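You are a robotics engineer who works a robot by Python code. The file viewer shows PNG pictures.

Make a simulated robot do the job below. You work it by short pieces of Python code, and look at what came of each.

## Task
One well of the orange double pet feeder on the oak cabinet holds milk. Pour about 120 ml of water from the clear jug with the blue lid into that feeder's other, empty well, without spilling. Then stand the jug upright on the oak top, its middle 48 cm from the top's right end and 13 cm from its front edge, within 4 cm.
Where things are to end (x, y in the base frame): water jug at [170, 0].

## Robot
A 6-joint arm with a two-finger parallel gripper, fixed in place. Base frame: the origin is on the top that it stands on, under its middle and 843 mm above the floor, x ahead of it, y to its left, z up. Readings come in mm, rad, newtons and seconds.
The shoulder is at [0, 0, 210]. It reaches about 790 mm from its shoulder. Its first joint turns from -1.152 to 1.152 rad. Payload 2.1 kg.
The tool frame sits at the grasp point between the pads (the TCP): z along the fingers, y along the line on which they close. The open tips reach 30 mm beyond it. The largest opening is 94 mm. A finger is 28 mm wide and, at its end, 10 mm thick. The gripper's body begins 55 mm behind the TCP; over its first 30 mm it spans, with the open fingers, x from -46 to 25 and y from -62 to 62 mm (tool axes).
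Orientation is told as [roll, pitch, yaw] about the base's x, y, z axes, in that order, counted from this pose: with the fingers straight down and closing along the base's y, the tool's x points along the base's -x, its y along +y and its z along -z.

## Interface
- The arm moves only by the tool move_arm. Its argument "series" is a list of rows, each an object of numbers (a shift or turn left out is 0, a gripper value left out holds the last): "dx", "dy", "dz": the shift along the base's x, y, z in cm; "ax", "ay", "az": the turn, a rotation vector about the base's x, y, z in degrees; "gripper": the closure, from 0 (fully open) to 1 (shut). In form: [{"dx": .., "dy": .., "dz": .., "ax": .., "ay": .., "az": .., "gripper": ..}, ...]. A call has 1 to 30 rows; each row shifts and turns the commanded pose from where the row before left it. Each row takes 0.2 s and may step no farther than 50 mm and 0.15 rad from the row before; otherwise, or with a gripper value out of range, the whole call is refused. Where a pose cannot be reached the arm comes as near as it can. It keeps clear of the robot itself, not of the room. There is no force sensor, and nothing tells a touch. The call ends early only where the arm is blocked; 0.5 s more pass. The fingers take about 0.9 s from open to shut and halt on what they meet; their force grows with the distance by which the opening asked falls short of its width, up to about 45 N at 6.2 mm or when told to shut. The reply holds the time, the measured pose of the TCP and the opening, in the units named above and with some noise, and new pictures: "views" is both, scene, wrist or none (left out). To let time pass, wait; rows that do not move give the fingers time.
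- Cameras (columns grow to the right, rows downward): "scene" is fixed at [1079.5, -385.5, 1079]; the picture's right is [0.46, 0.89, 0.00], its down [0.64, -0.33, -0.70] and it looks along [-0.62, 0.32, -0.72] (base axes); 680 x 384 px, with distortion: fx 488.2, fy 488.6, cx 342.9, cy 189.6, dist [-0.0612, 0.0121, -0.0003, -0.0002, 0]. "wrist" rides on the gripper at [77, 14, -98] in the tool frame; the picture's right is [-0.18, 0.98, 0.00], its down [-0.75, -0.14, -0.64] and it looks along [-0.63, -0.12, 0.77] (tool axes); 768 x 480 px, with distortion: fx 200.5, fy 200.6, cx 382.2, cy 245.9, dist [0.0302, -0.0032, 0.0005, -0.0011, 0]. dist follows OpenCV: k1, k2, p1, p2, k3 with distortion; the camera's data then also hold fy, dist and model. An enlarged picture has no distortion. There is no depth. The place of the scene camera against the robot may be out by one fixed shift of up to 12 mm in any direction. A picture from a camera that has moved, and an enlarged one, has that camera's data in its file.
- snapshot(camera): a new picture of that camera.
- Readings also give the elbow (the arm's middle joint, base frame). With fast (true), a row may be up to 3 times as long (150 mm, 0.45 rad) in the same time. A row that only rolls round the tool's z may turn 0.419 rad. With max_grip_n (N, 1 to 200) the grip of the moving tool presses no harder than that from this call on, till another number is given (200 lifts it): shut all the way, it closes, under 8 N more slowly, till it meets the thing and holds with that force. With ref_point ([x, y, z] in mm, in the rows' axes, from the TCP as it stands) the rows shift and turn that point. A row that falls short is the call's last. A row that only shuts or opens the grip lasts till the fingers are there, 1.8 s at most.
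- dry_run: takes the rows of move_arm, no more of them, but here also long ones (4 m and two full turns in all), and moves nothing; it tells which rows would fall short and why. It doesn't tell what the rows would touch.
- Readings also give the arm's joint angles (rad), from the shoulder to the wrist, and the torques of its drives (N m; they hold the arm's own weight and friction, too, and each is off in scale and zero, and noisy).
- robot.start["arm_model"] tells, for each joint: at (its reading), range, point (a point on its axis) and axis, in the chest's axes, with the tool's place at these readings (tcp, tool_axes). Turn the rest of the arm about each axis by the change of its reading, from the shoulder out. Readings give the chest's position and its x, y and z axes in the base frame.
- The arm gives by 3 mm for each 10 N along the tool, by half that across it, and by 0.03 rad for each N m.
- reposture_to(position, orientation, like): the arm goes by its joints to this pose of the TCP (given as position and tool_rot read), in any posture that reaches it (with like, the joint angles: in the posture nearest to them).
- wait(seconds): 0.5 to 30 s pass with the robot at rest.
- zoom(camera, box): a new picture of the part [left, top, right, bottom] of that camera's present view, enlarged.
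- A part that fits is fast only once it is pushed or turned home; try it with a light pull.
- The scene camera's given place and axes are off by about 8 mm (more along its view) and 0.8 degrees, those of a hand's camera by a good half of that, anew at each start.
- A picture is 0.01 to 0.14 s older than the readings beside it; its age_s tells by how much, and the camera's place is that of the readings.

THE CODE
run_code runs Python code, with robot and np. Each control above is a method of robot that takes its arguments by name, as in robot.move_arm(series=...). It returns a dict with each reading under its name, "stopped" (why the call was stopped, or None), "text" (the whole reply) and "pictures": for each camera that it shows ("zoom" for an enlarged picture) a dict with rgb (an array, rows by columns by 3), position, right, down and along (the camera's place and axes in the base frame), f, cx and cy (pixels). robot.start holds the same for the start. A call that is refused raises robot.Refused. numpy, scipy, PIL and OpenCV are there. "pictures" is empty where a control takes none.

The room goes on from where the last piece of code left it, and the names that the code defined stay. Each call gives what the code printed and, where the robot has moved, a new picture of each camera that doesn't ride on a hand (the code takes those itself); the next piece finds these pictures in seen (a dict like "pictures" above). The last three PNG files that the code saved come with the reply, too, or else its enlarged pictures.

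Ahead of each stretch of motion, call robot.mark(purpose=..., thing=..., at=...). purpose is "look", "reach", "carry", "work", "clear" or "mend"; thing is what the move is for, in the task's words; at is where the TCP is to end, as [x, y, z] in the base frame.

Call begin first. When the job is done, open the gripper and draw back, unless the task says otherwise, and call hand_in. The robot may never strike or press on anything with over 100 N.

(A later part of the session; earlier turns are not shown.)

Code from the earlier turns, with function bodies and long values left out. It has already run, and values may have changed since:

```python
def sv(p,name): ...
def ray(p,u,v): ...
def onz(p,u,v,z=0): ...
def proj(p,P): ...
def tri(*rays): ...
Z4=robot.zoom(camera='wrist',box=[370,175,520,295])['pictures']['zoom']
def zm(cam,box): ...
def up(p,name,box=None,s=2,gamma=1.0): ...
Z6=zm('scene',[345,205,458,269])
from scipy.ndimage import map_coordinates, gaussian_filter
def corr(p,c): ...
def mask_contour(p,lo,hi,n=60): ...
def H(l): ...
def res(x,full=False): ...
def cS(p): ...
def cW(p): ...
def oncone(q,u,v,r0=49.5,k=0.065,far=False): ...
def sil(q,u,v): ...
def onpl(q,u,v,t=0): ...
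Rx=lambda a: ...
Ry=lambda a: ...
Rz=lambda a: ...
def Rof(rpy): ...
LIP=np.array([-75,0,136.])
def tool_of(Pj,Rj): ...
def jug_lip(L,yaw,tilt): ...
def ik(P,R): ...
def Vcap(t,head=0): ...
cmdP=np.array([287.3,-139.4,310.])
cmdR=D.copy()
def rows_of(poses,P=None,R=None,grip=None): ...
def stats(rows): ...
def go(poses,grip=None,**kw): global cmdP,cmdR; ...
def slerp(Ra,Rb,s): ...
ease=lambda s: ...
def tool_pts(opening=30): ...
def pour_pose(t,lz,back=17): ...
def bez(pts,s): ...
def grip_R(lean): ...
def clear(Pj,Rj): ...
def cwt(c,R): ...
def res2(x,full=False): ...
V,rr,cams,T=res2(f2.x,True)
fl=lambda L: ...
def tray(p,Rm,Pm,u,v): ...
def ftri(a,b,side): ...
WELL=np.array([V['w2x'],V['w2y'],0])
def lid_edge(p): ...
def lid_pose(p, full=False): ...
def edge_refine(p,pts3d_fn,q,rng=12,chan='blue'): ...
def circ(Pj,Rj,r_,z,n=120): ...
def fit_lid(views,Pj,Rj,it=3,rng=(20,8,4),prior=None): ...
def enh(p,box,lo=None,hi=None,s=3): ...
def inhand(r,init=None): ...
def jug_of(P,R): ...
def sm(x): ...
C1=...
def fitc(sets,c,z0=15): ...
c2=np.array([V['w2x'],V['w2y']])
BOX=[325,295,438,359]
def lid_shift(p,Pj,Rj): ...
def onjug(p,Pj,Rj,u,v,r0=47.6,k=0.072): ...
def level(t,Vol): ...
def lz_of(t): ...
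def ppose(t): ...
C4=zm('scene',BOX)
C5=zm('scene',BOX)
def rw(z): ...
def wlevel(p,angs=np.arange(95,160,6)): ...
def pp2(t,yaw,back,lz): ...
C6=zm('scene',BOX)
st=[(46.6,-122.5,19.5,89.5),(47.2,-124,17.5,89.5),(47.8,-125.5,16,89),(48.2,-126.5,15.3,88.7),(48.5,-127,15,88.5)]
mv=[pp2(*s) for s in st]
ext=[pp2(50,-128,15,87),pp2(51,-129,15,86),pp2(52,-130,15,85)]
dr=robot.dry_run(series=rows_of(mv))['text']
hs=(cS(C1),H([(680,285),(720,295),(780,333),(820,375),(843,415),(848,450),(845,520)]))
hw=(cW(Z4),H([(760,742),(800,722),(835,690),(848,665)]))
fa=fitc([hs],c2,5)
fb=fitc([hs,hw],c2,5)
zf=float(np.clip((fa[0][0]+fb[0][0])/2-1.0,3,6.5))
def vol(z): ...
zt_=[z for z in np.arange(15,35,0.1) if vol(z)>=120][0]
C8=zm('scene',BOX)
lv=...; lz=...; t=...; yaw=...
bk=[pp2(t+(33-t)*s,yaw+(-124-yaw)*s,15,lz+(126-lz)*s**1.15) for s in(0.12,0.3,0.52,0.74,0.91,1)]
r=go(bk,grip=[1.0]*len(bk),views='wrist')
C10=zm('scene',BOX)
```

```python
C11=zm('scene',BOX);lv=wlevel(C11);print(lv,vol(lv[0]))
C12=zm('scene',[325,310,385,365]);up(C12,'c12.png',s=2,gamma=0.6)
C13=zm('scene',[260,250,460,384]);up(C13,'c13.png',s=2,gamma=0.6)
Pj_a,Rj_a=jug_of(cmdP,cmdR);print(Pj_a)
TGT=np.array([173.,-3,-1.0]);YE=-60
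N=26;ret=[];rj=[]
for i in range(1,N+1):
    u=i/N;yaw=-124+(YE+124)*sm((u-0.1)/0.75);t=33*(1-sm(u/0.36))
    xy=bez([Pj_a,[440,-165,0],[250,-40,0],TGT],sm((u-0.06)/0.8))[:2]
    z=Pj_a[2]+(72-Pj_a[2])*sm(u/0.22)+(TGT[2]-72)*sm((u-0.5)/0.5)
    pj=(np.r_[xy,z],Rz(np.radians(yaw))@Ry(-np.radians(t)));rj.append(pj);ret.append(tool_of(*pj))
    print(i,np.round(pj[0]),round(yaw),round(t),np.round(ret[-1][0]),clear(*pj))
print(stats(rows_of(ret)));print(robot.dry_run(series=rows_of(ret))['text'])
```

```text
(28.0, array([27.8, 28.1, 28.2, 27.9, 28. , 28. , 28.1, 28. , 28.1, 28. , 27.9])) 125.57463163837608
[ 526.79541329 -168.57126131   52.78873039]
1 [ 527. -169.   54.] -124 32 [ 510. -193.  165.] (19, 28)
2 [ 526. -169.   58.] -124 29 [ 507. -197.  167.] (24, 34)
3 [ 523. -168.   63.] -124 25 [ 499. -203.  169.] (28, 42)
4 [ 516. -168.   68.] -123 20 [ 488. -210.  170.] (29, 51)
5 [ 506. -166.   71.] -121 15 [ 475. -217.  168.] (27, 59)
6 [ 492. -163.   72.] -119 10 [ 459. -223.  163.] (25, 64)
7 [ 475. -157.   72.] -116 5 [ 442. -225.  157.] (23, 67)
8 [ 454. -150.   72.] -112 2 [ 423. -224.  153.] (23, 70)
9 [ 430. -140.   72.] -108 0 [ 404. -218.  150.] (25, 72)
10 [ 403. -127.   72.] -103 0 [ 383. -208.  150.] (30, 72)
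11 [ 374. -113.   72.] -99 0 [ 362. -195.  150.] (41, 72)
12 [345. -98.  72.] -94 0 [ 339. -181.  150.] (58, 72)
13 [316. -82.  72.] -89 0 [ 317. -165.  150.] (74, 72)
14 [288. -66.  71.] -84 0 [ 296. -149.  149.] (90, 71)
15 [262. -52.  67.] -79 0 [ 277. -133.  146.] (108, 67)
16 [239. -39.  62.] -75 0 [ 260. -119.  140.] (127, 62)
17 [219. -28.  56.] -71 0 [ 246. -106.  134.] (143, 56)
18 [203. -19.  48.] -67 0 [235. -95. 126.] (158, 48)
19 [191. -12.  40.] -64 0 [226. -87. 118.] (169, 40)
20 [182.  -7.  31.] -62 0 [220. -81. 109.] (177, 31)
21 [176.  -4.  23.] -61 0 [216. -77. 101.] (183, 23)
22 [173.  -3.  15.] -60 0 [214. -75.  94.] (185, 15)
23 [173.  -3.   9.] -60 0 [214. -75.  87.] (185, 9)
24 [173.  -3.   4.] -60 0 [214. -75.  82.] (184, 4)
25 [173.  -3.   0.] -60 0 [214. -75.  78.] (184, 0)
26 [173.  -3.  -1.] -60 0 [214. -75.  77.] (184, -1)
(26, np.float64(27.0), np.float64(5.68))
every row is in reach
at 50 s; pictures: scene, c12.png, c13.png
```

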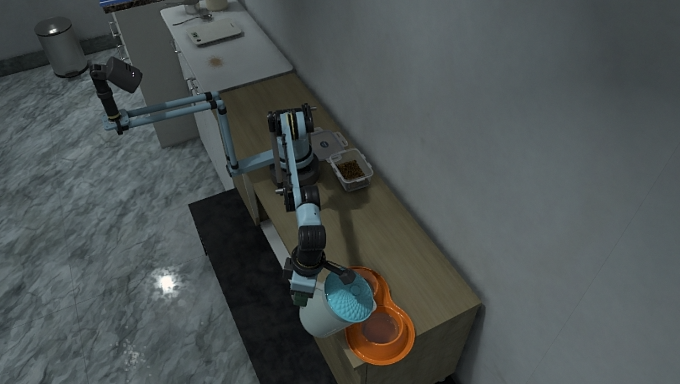

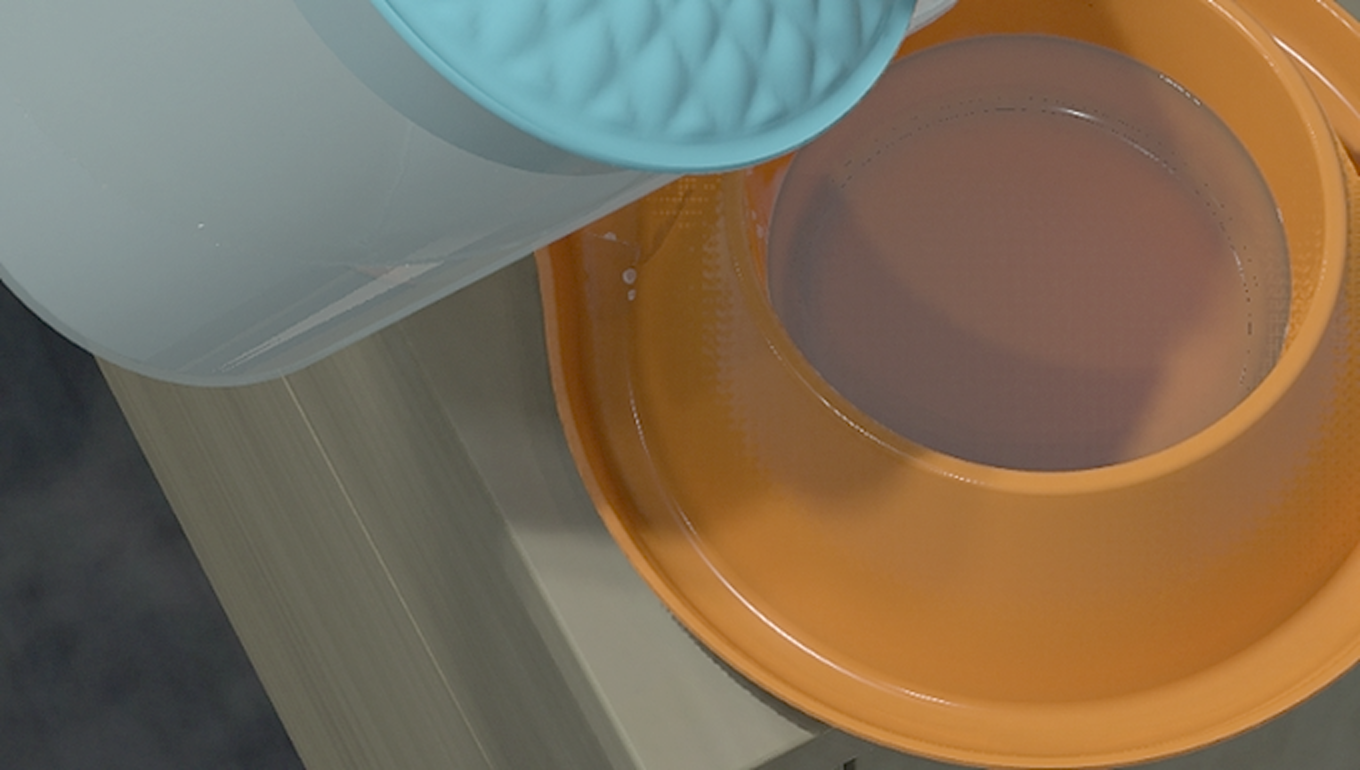

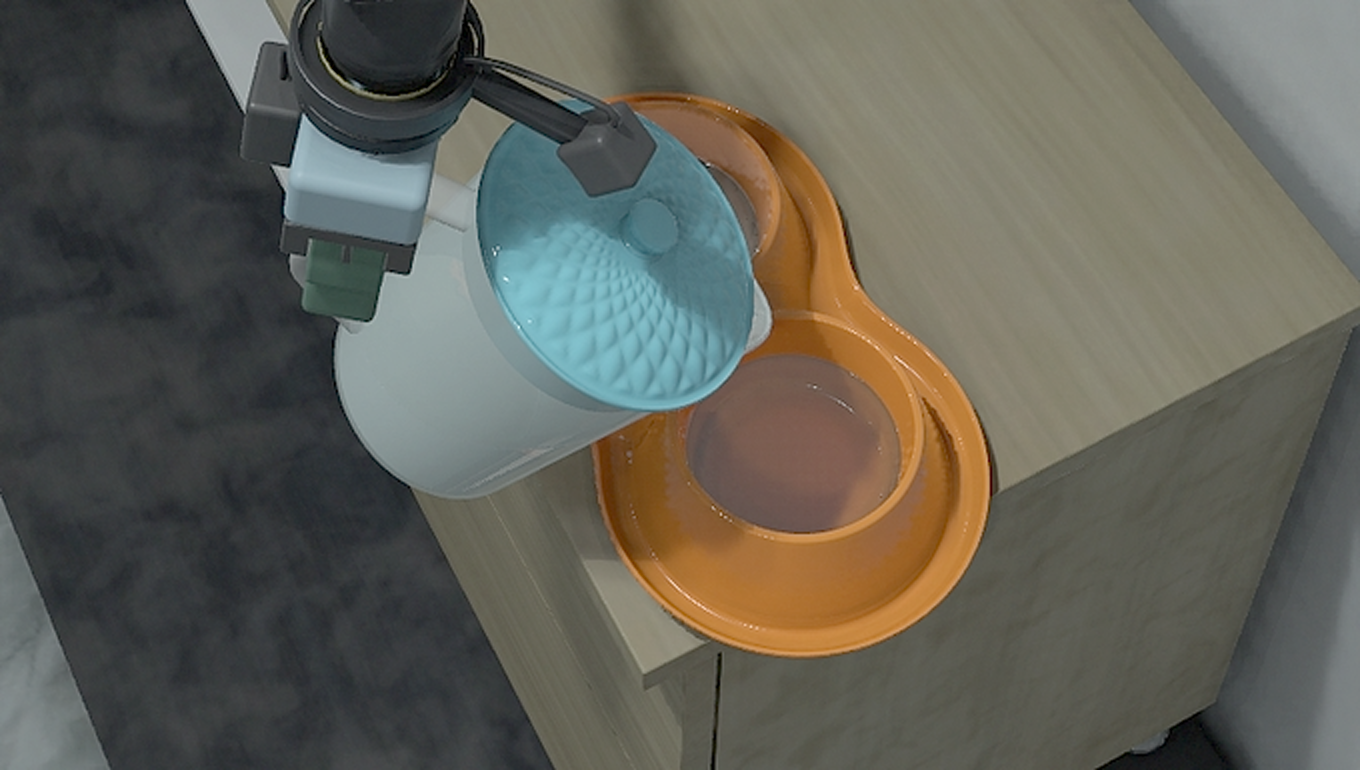

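```python
robot.mark(purpose='carry',thing='clear jug with the blue lid',at=[float(v) for v in np.round(ret[-1][0])])
r=go(ret,grip=[1.0]*N,views='both');ih=inhand(r)
Pj,Rj=jug_of(np.array(r['position']),Rof(r['tool_rot']));print(Pj,np.degrees(Rj[:2,2]))
D0=zm('scene',[250,140,385,230]);up(D0,'d0.png',s=2,gamma=0.7)
D1=zm('scene',[315,275,428,365]);up(D1,'d1.png',s=2,gamma=0.75)
up(r['pictures']['wrist'],'w.png',s=1,gamma=0.8)
```

```text
clock: 55.9
position: [213.5, -77.4, 78.0]
tool_rot: [-0.002, 0.412, -1.045]
width: 21.1
joint angles: [0.515, 0.162, 0.0, 2.492, 0.218, 1.925, 0.571]
joint torques: [0.65, -4.17, -0.02, -5.37, 1.06, 1.61, -0.01]
elbow: [34.7, -21.8, 457.5]
joints allow a turn about the tool's z of: [2.443, -3.491]
chest position: [0.3, 0.6, 210.0]
chest axes: [[1.0, 0.0, 0.0], [0.0, 1.0, 0.0], [0.0, 0.0, 1.0]]
err [-0.8 -2.3  0.8] [-0.3  -0.05  0.24]
lid shift in hand [-0.4  1.3 -1. ] turn [-1.58 -1.05  0.01] [52] 0.05
[171.96991402  -5.91303164  -0.61447267] [-0.05318496  0.30040311]
at 56 s; pictures: scene, d0.png, d1.png, w.png
```

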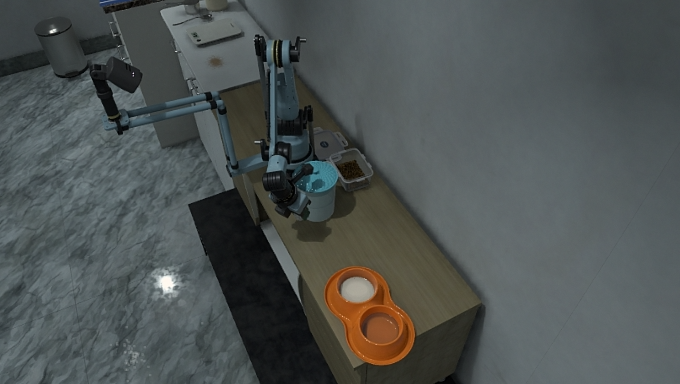

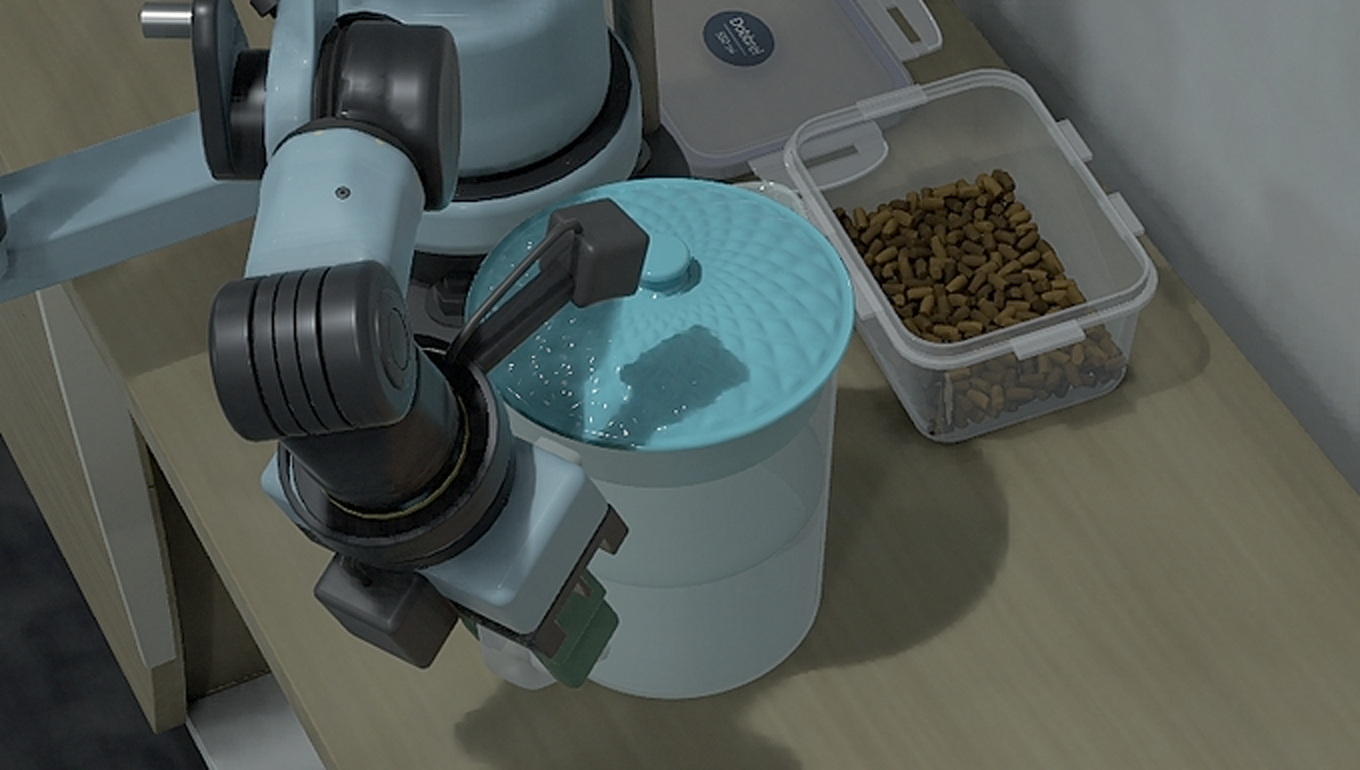

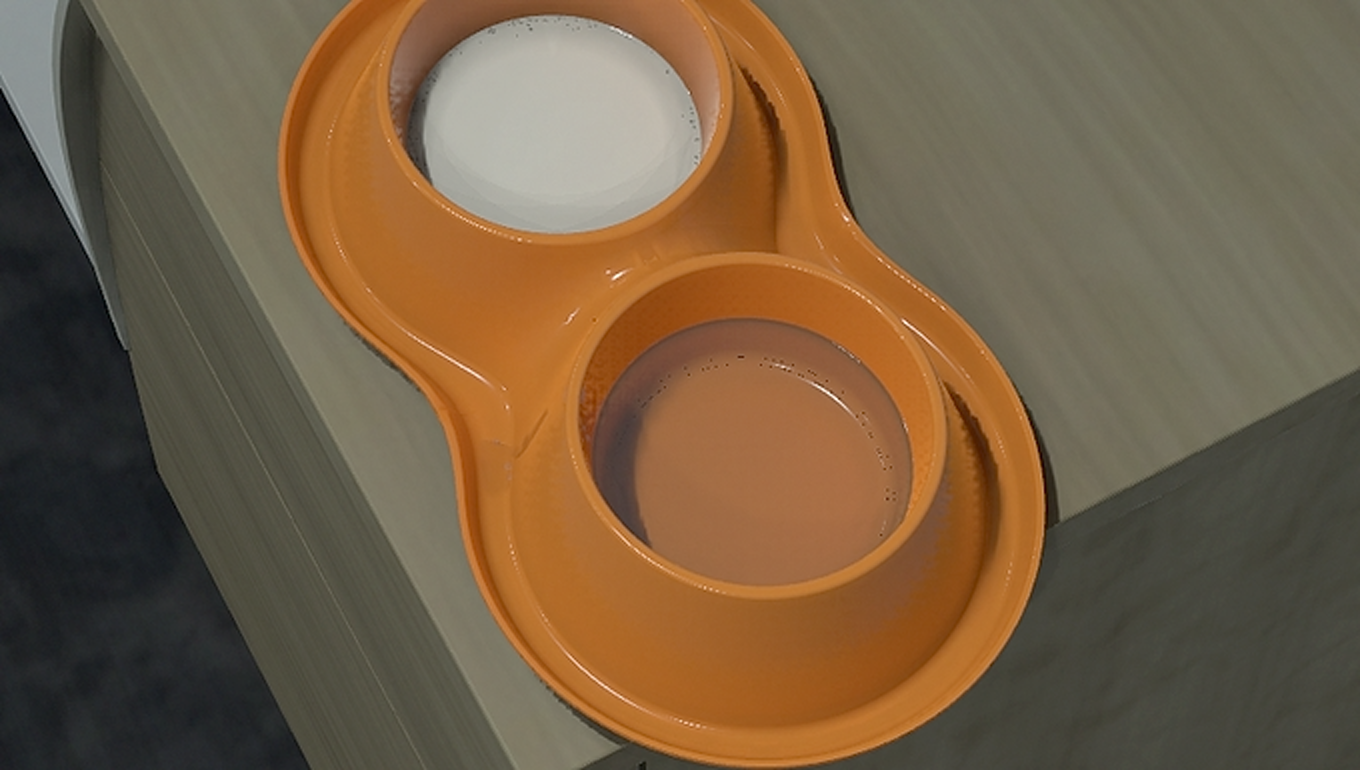

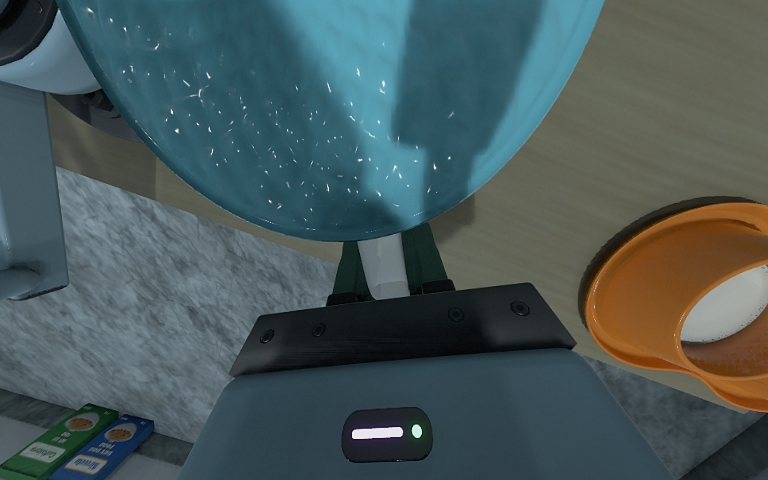

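```python
P0=cmdP.copy();R00=cmdR.copy();P1=P0+[0,0,-2.0]
r=go([(P0+[0,0,-1.2],R00),(P1,R00)],grip=[1.0,1.0],views='none')
Pe=P1-95*R00[:,2]+np.array([15,-20,60.]);Re=Rz(np.radians(YE))@grip_R(12)
n=9;out=[(bez([P1,P1-80*R00[:,2],Pe],ease(i/n)),slerp(R00,Re,sm((i/n-0.3)/0.7))) for i in range(1,n+1)]
dr=robot.dry_run(series=rows_of(out))['text'];print(dr,stats(rows_of(out)))
if 'every row' in dr and r['joint torques'][5]<1.35:
    robot.mark(purpose='clear',thing='clear jug with the blue lid',at=[float(v) for v in np.round(Pe)])
    r=go([(P1,R00)]+out,grip=[0.55]+[0.55,0.5,0.4,0.3,0.15,0,0,0,0],views='both')
    up(r['pictures']['wrist'],'w.png',s=1,gamma=0.8)
D0=zm('scene',[265,150,378,230]);up(D0,'d0.png',s=2,gamma=0.7)
```

```text
clock: 56.6
position: [214.6, -74.9, 76.6]
tool_rot: [0.001, 0.422, -1.046]
width: 21.1
joint angles: [0.518, 0.175, 0.0, 2.499, 0.223, 1.932, 0.567]
joint torques: [-0.19, -4.72, -0.08, -5.35, 0.32, 0.81, 0.09]
elbow: [39.6, -20.9, 454.3]
joints allow a turn about the tool's z of: [2.443, -3.491]
chest position: [0.3, 0.6, 210.0]
chest axes: [[1.0, 0.0, 0.0], [0.0, 1.0, 0.0], [0.0, 0.0, 1.0]]
err [0.3 0.2 1.4] [0.27 0.1  0.12]
every row is in reach (9, np.float64(27.8), np.float64(2.77))
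clock: 59.5
position: [249.6, -129.9, 223.2]
tool_rot: [-0.004, 0.209, -1.046]
width: 94.2
joint angles: [0.548, -0.122, 0.0, 1.745, 0.098, 1.758, 0.508]
joint torques: [0.57, -3.83, -0.1, -6.92, 0.16, 0.36, -0.03]
elbow: [-24.5, 14.9, 460.5]
joints allow a turn about the tool's z of: [2.443, -3.491]
chest position: [0.3, 0.6, 210.0]
chest axes: [[1.0, 0.0, 0.0], [0.0, 1.0, 0.0], [0.0, 0.0, 1.0]]
err [ 1.1 -1.5  1.1] [-0.13  0.18  0.12]
at 59 s; pictures: scene, w.png, d0.png
```

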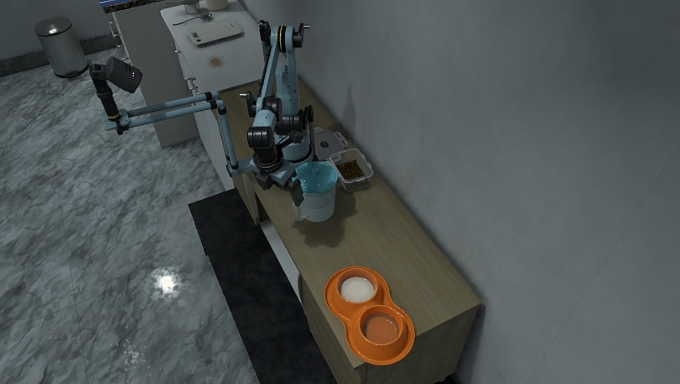

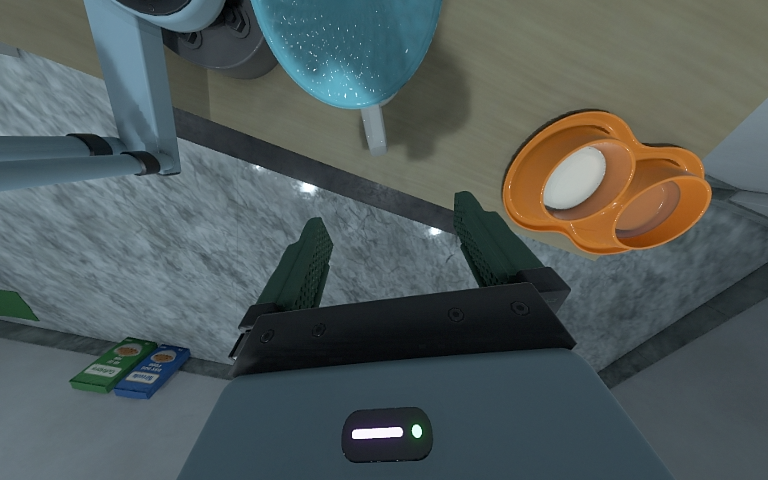

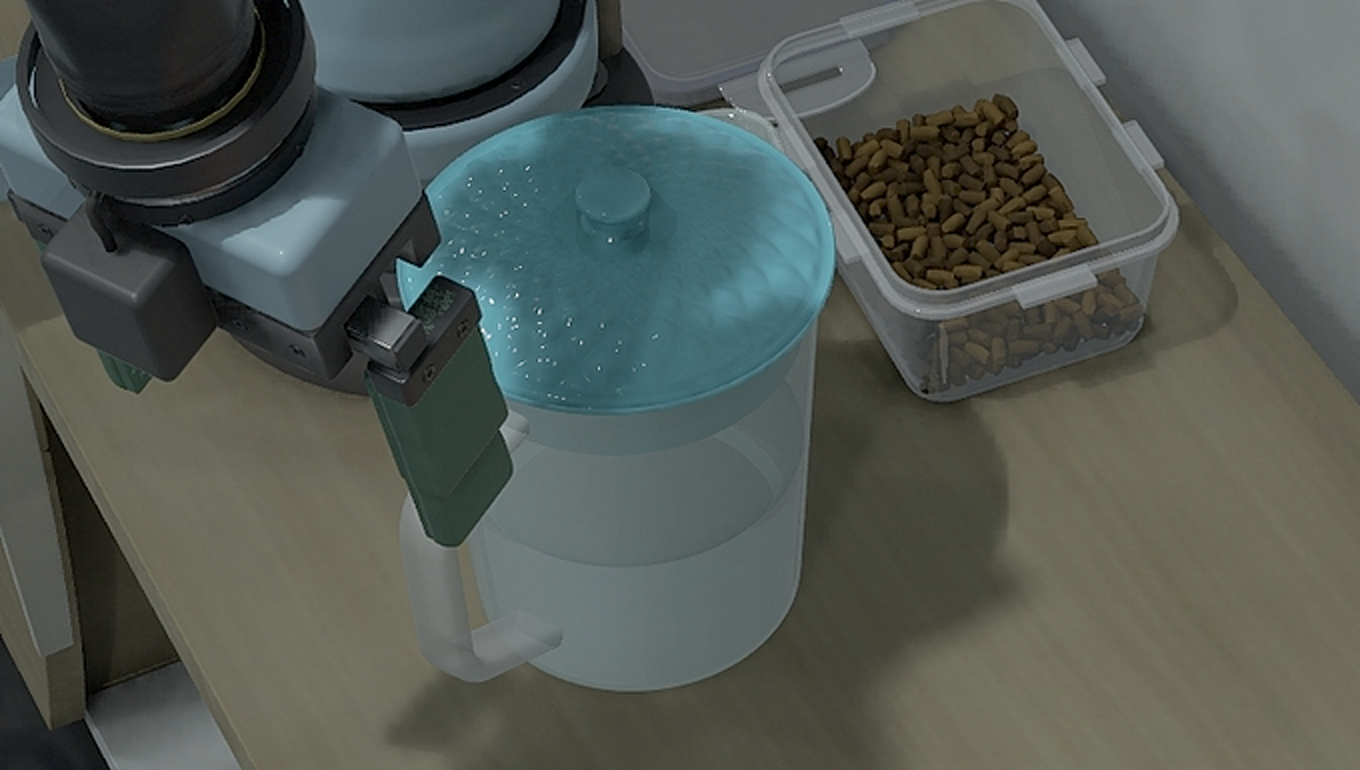

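```python
Jf=onz(cS(D0),*H([(612,195)])[0],V['kz']);Jf[2]=0;print('jug',Jf,'from right end',V['xe']-Jf[0],'from front',Jf[1]-V['yf'])
lv1=[onjug(D0,Jf,np.eye(3),*pt)[0] for pt in H([(630,566),(560,558),(700,556),(760,524)])]
lv0=[onjug(Z6,np.array([399,136.4,0]),np.eye(3),*pt)[0] for pt in H([(680,467),(620,464),(560,450),(480,405)])]
print(lv0,lv1);a,b=np.median(lv0),np.median(lv1);print('left the jug ml',np.pi*(47.6+0.072*(a+b)/2)**2*(a-b)/1000)
C11=zm('scene',BOX);lv=wlevel(C11);print(lv[0],vol(lv[0]))
E1=zm('scene',[325,305,385,350]);up(E1,'e1.png',s=2,gamma=0.8)
E2=zm('wrist',[495,100,720,265]);up(E2,'e2.png',s=2,gamma=0.8)
E3=zm('scene',[230,220,490,384]);up(E3,'e3.png',s=2,gamma=0.65)
```

```text
jug [173.19976086  -2.87015159   0.        ] from right end 483.4765715316727 from front 135.35199772821417
[np.float64(75.7), np.float64(76.2), np.float64(76.1), np.float64(77.1)] [np.float64(62.3), np.float64(62.4), np.float64(60.7), np.float64(59.4)]
left the jug ml 127.122430906309
27.8 124.28469563155497
at 59 s; pictures: e1.png, e2.png, e3.png
```

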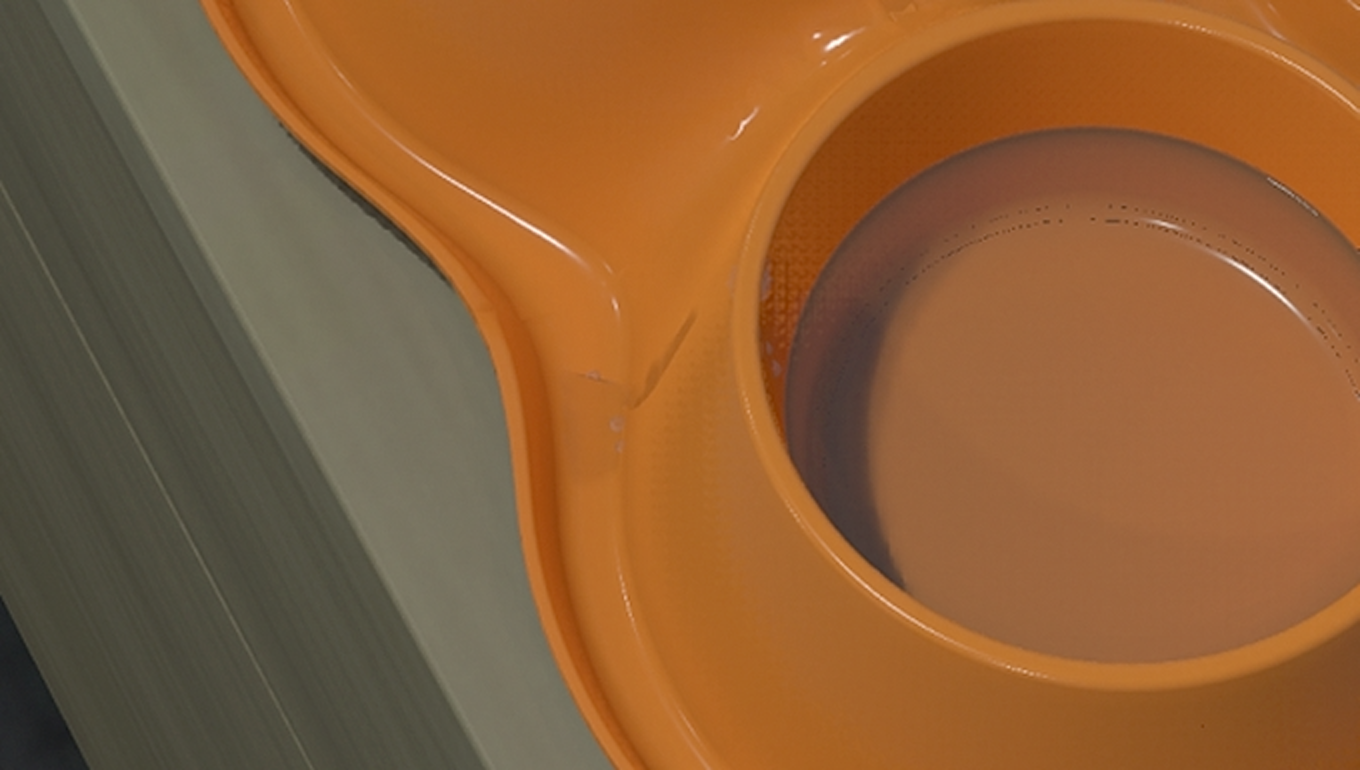

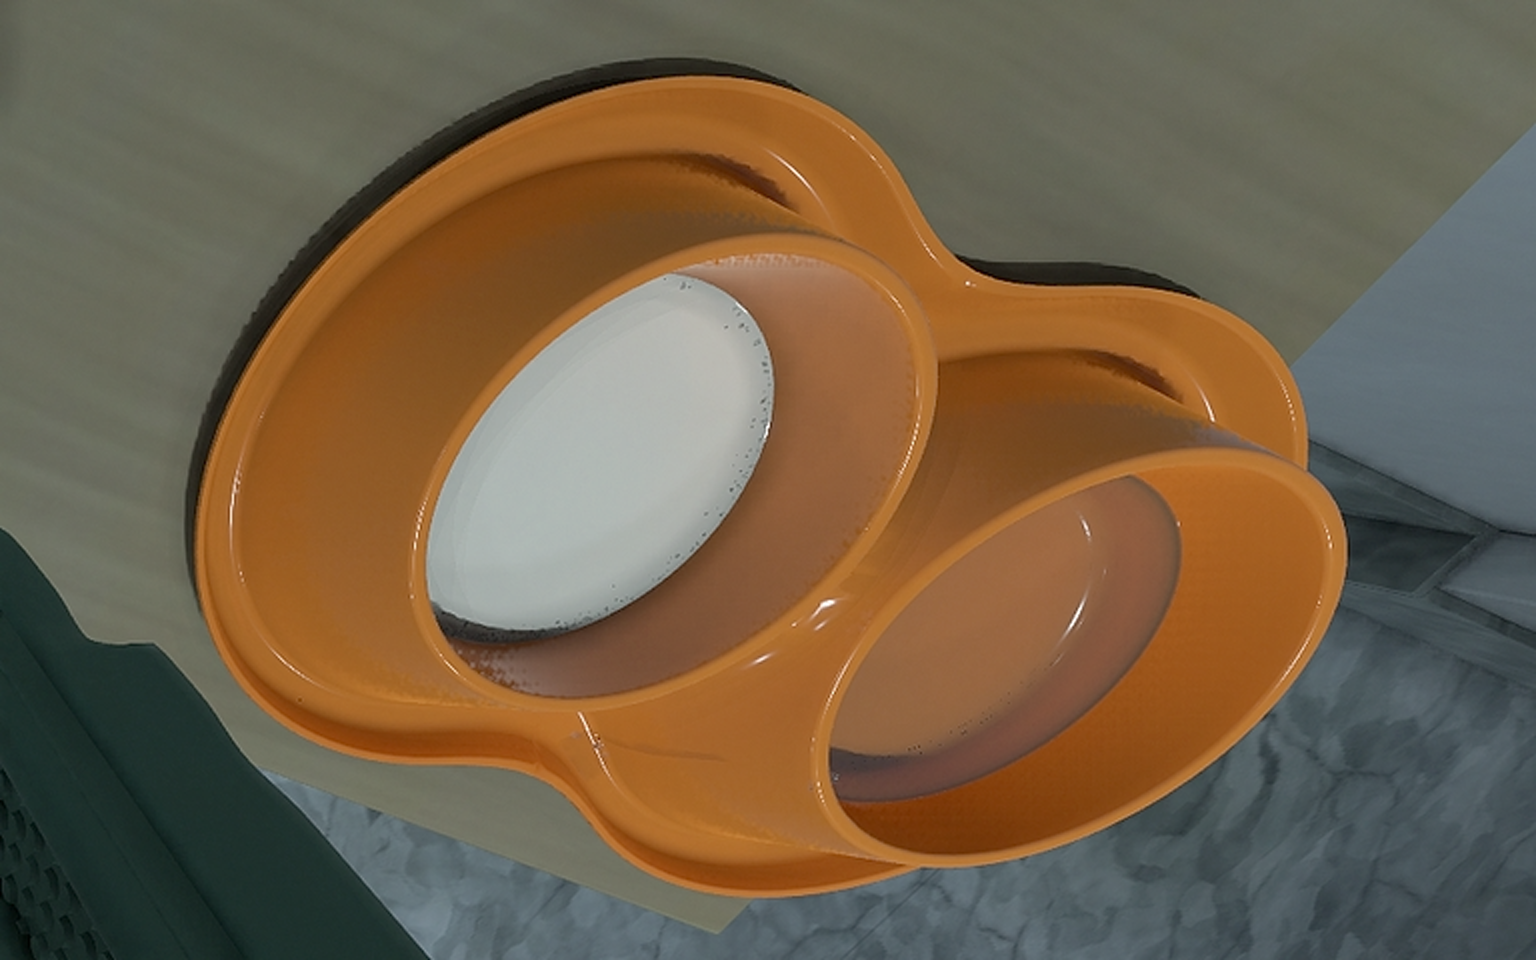

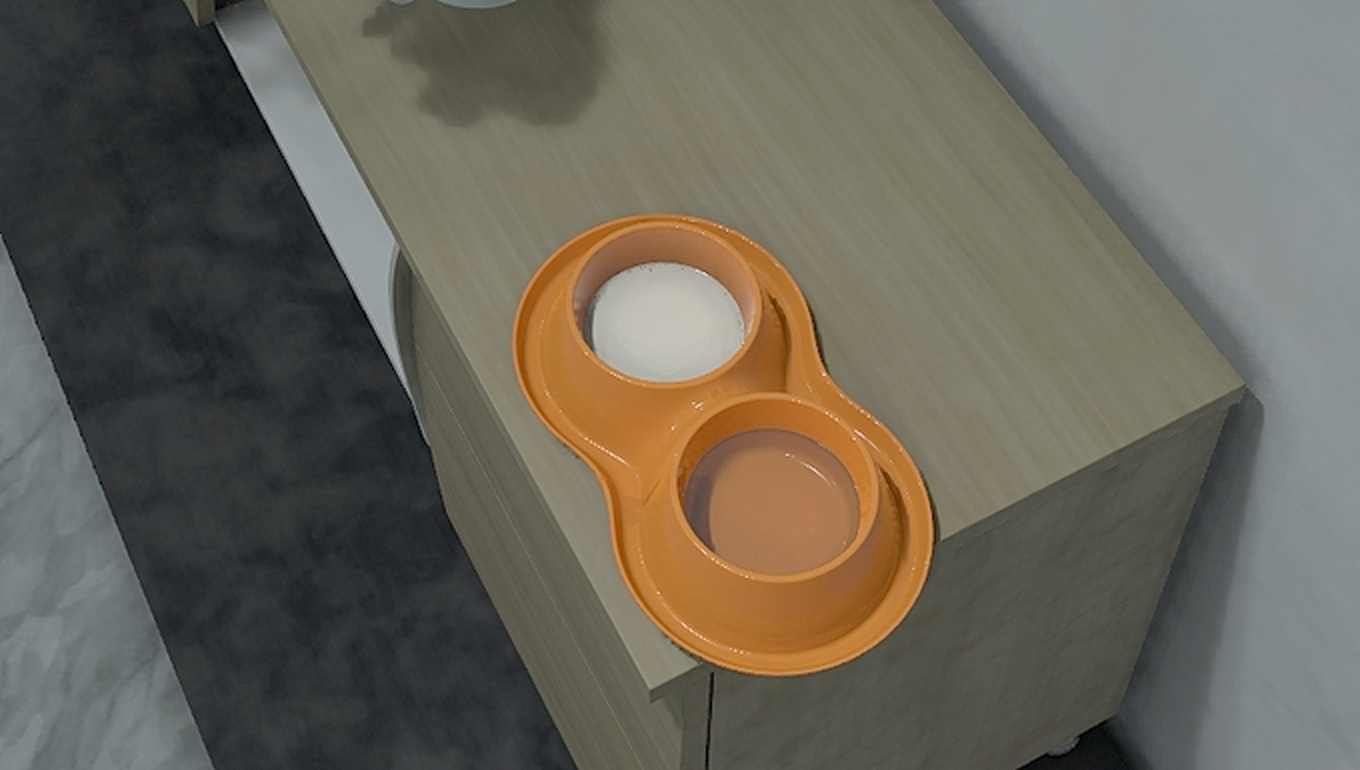

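Request:
hand_in()

```text
Handed in.
```

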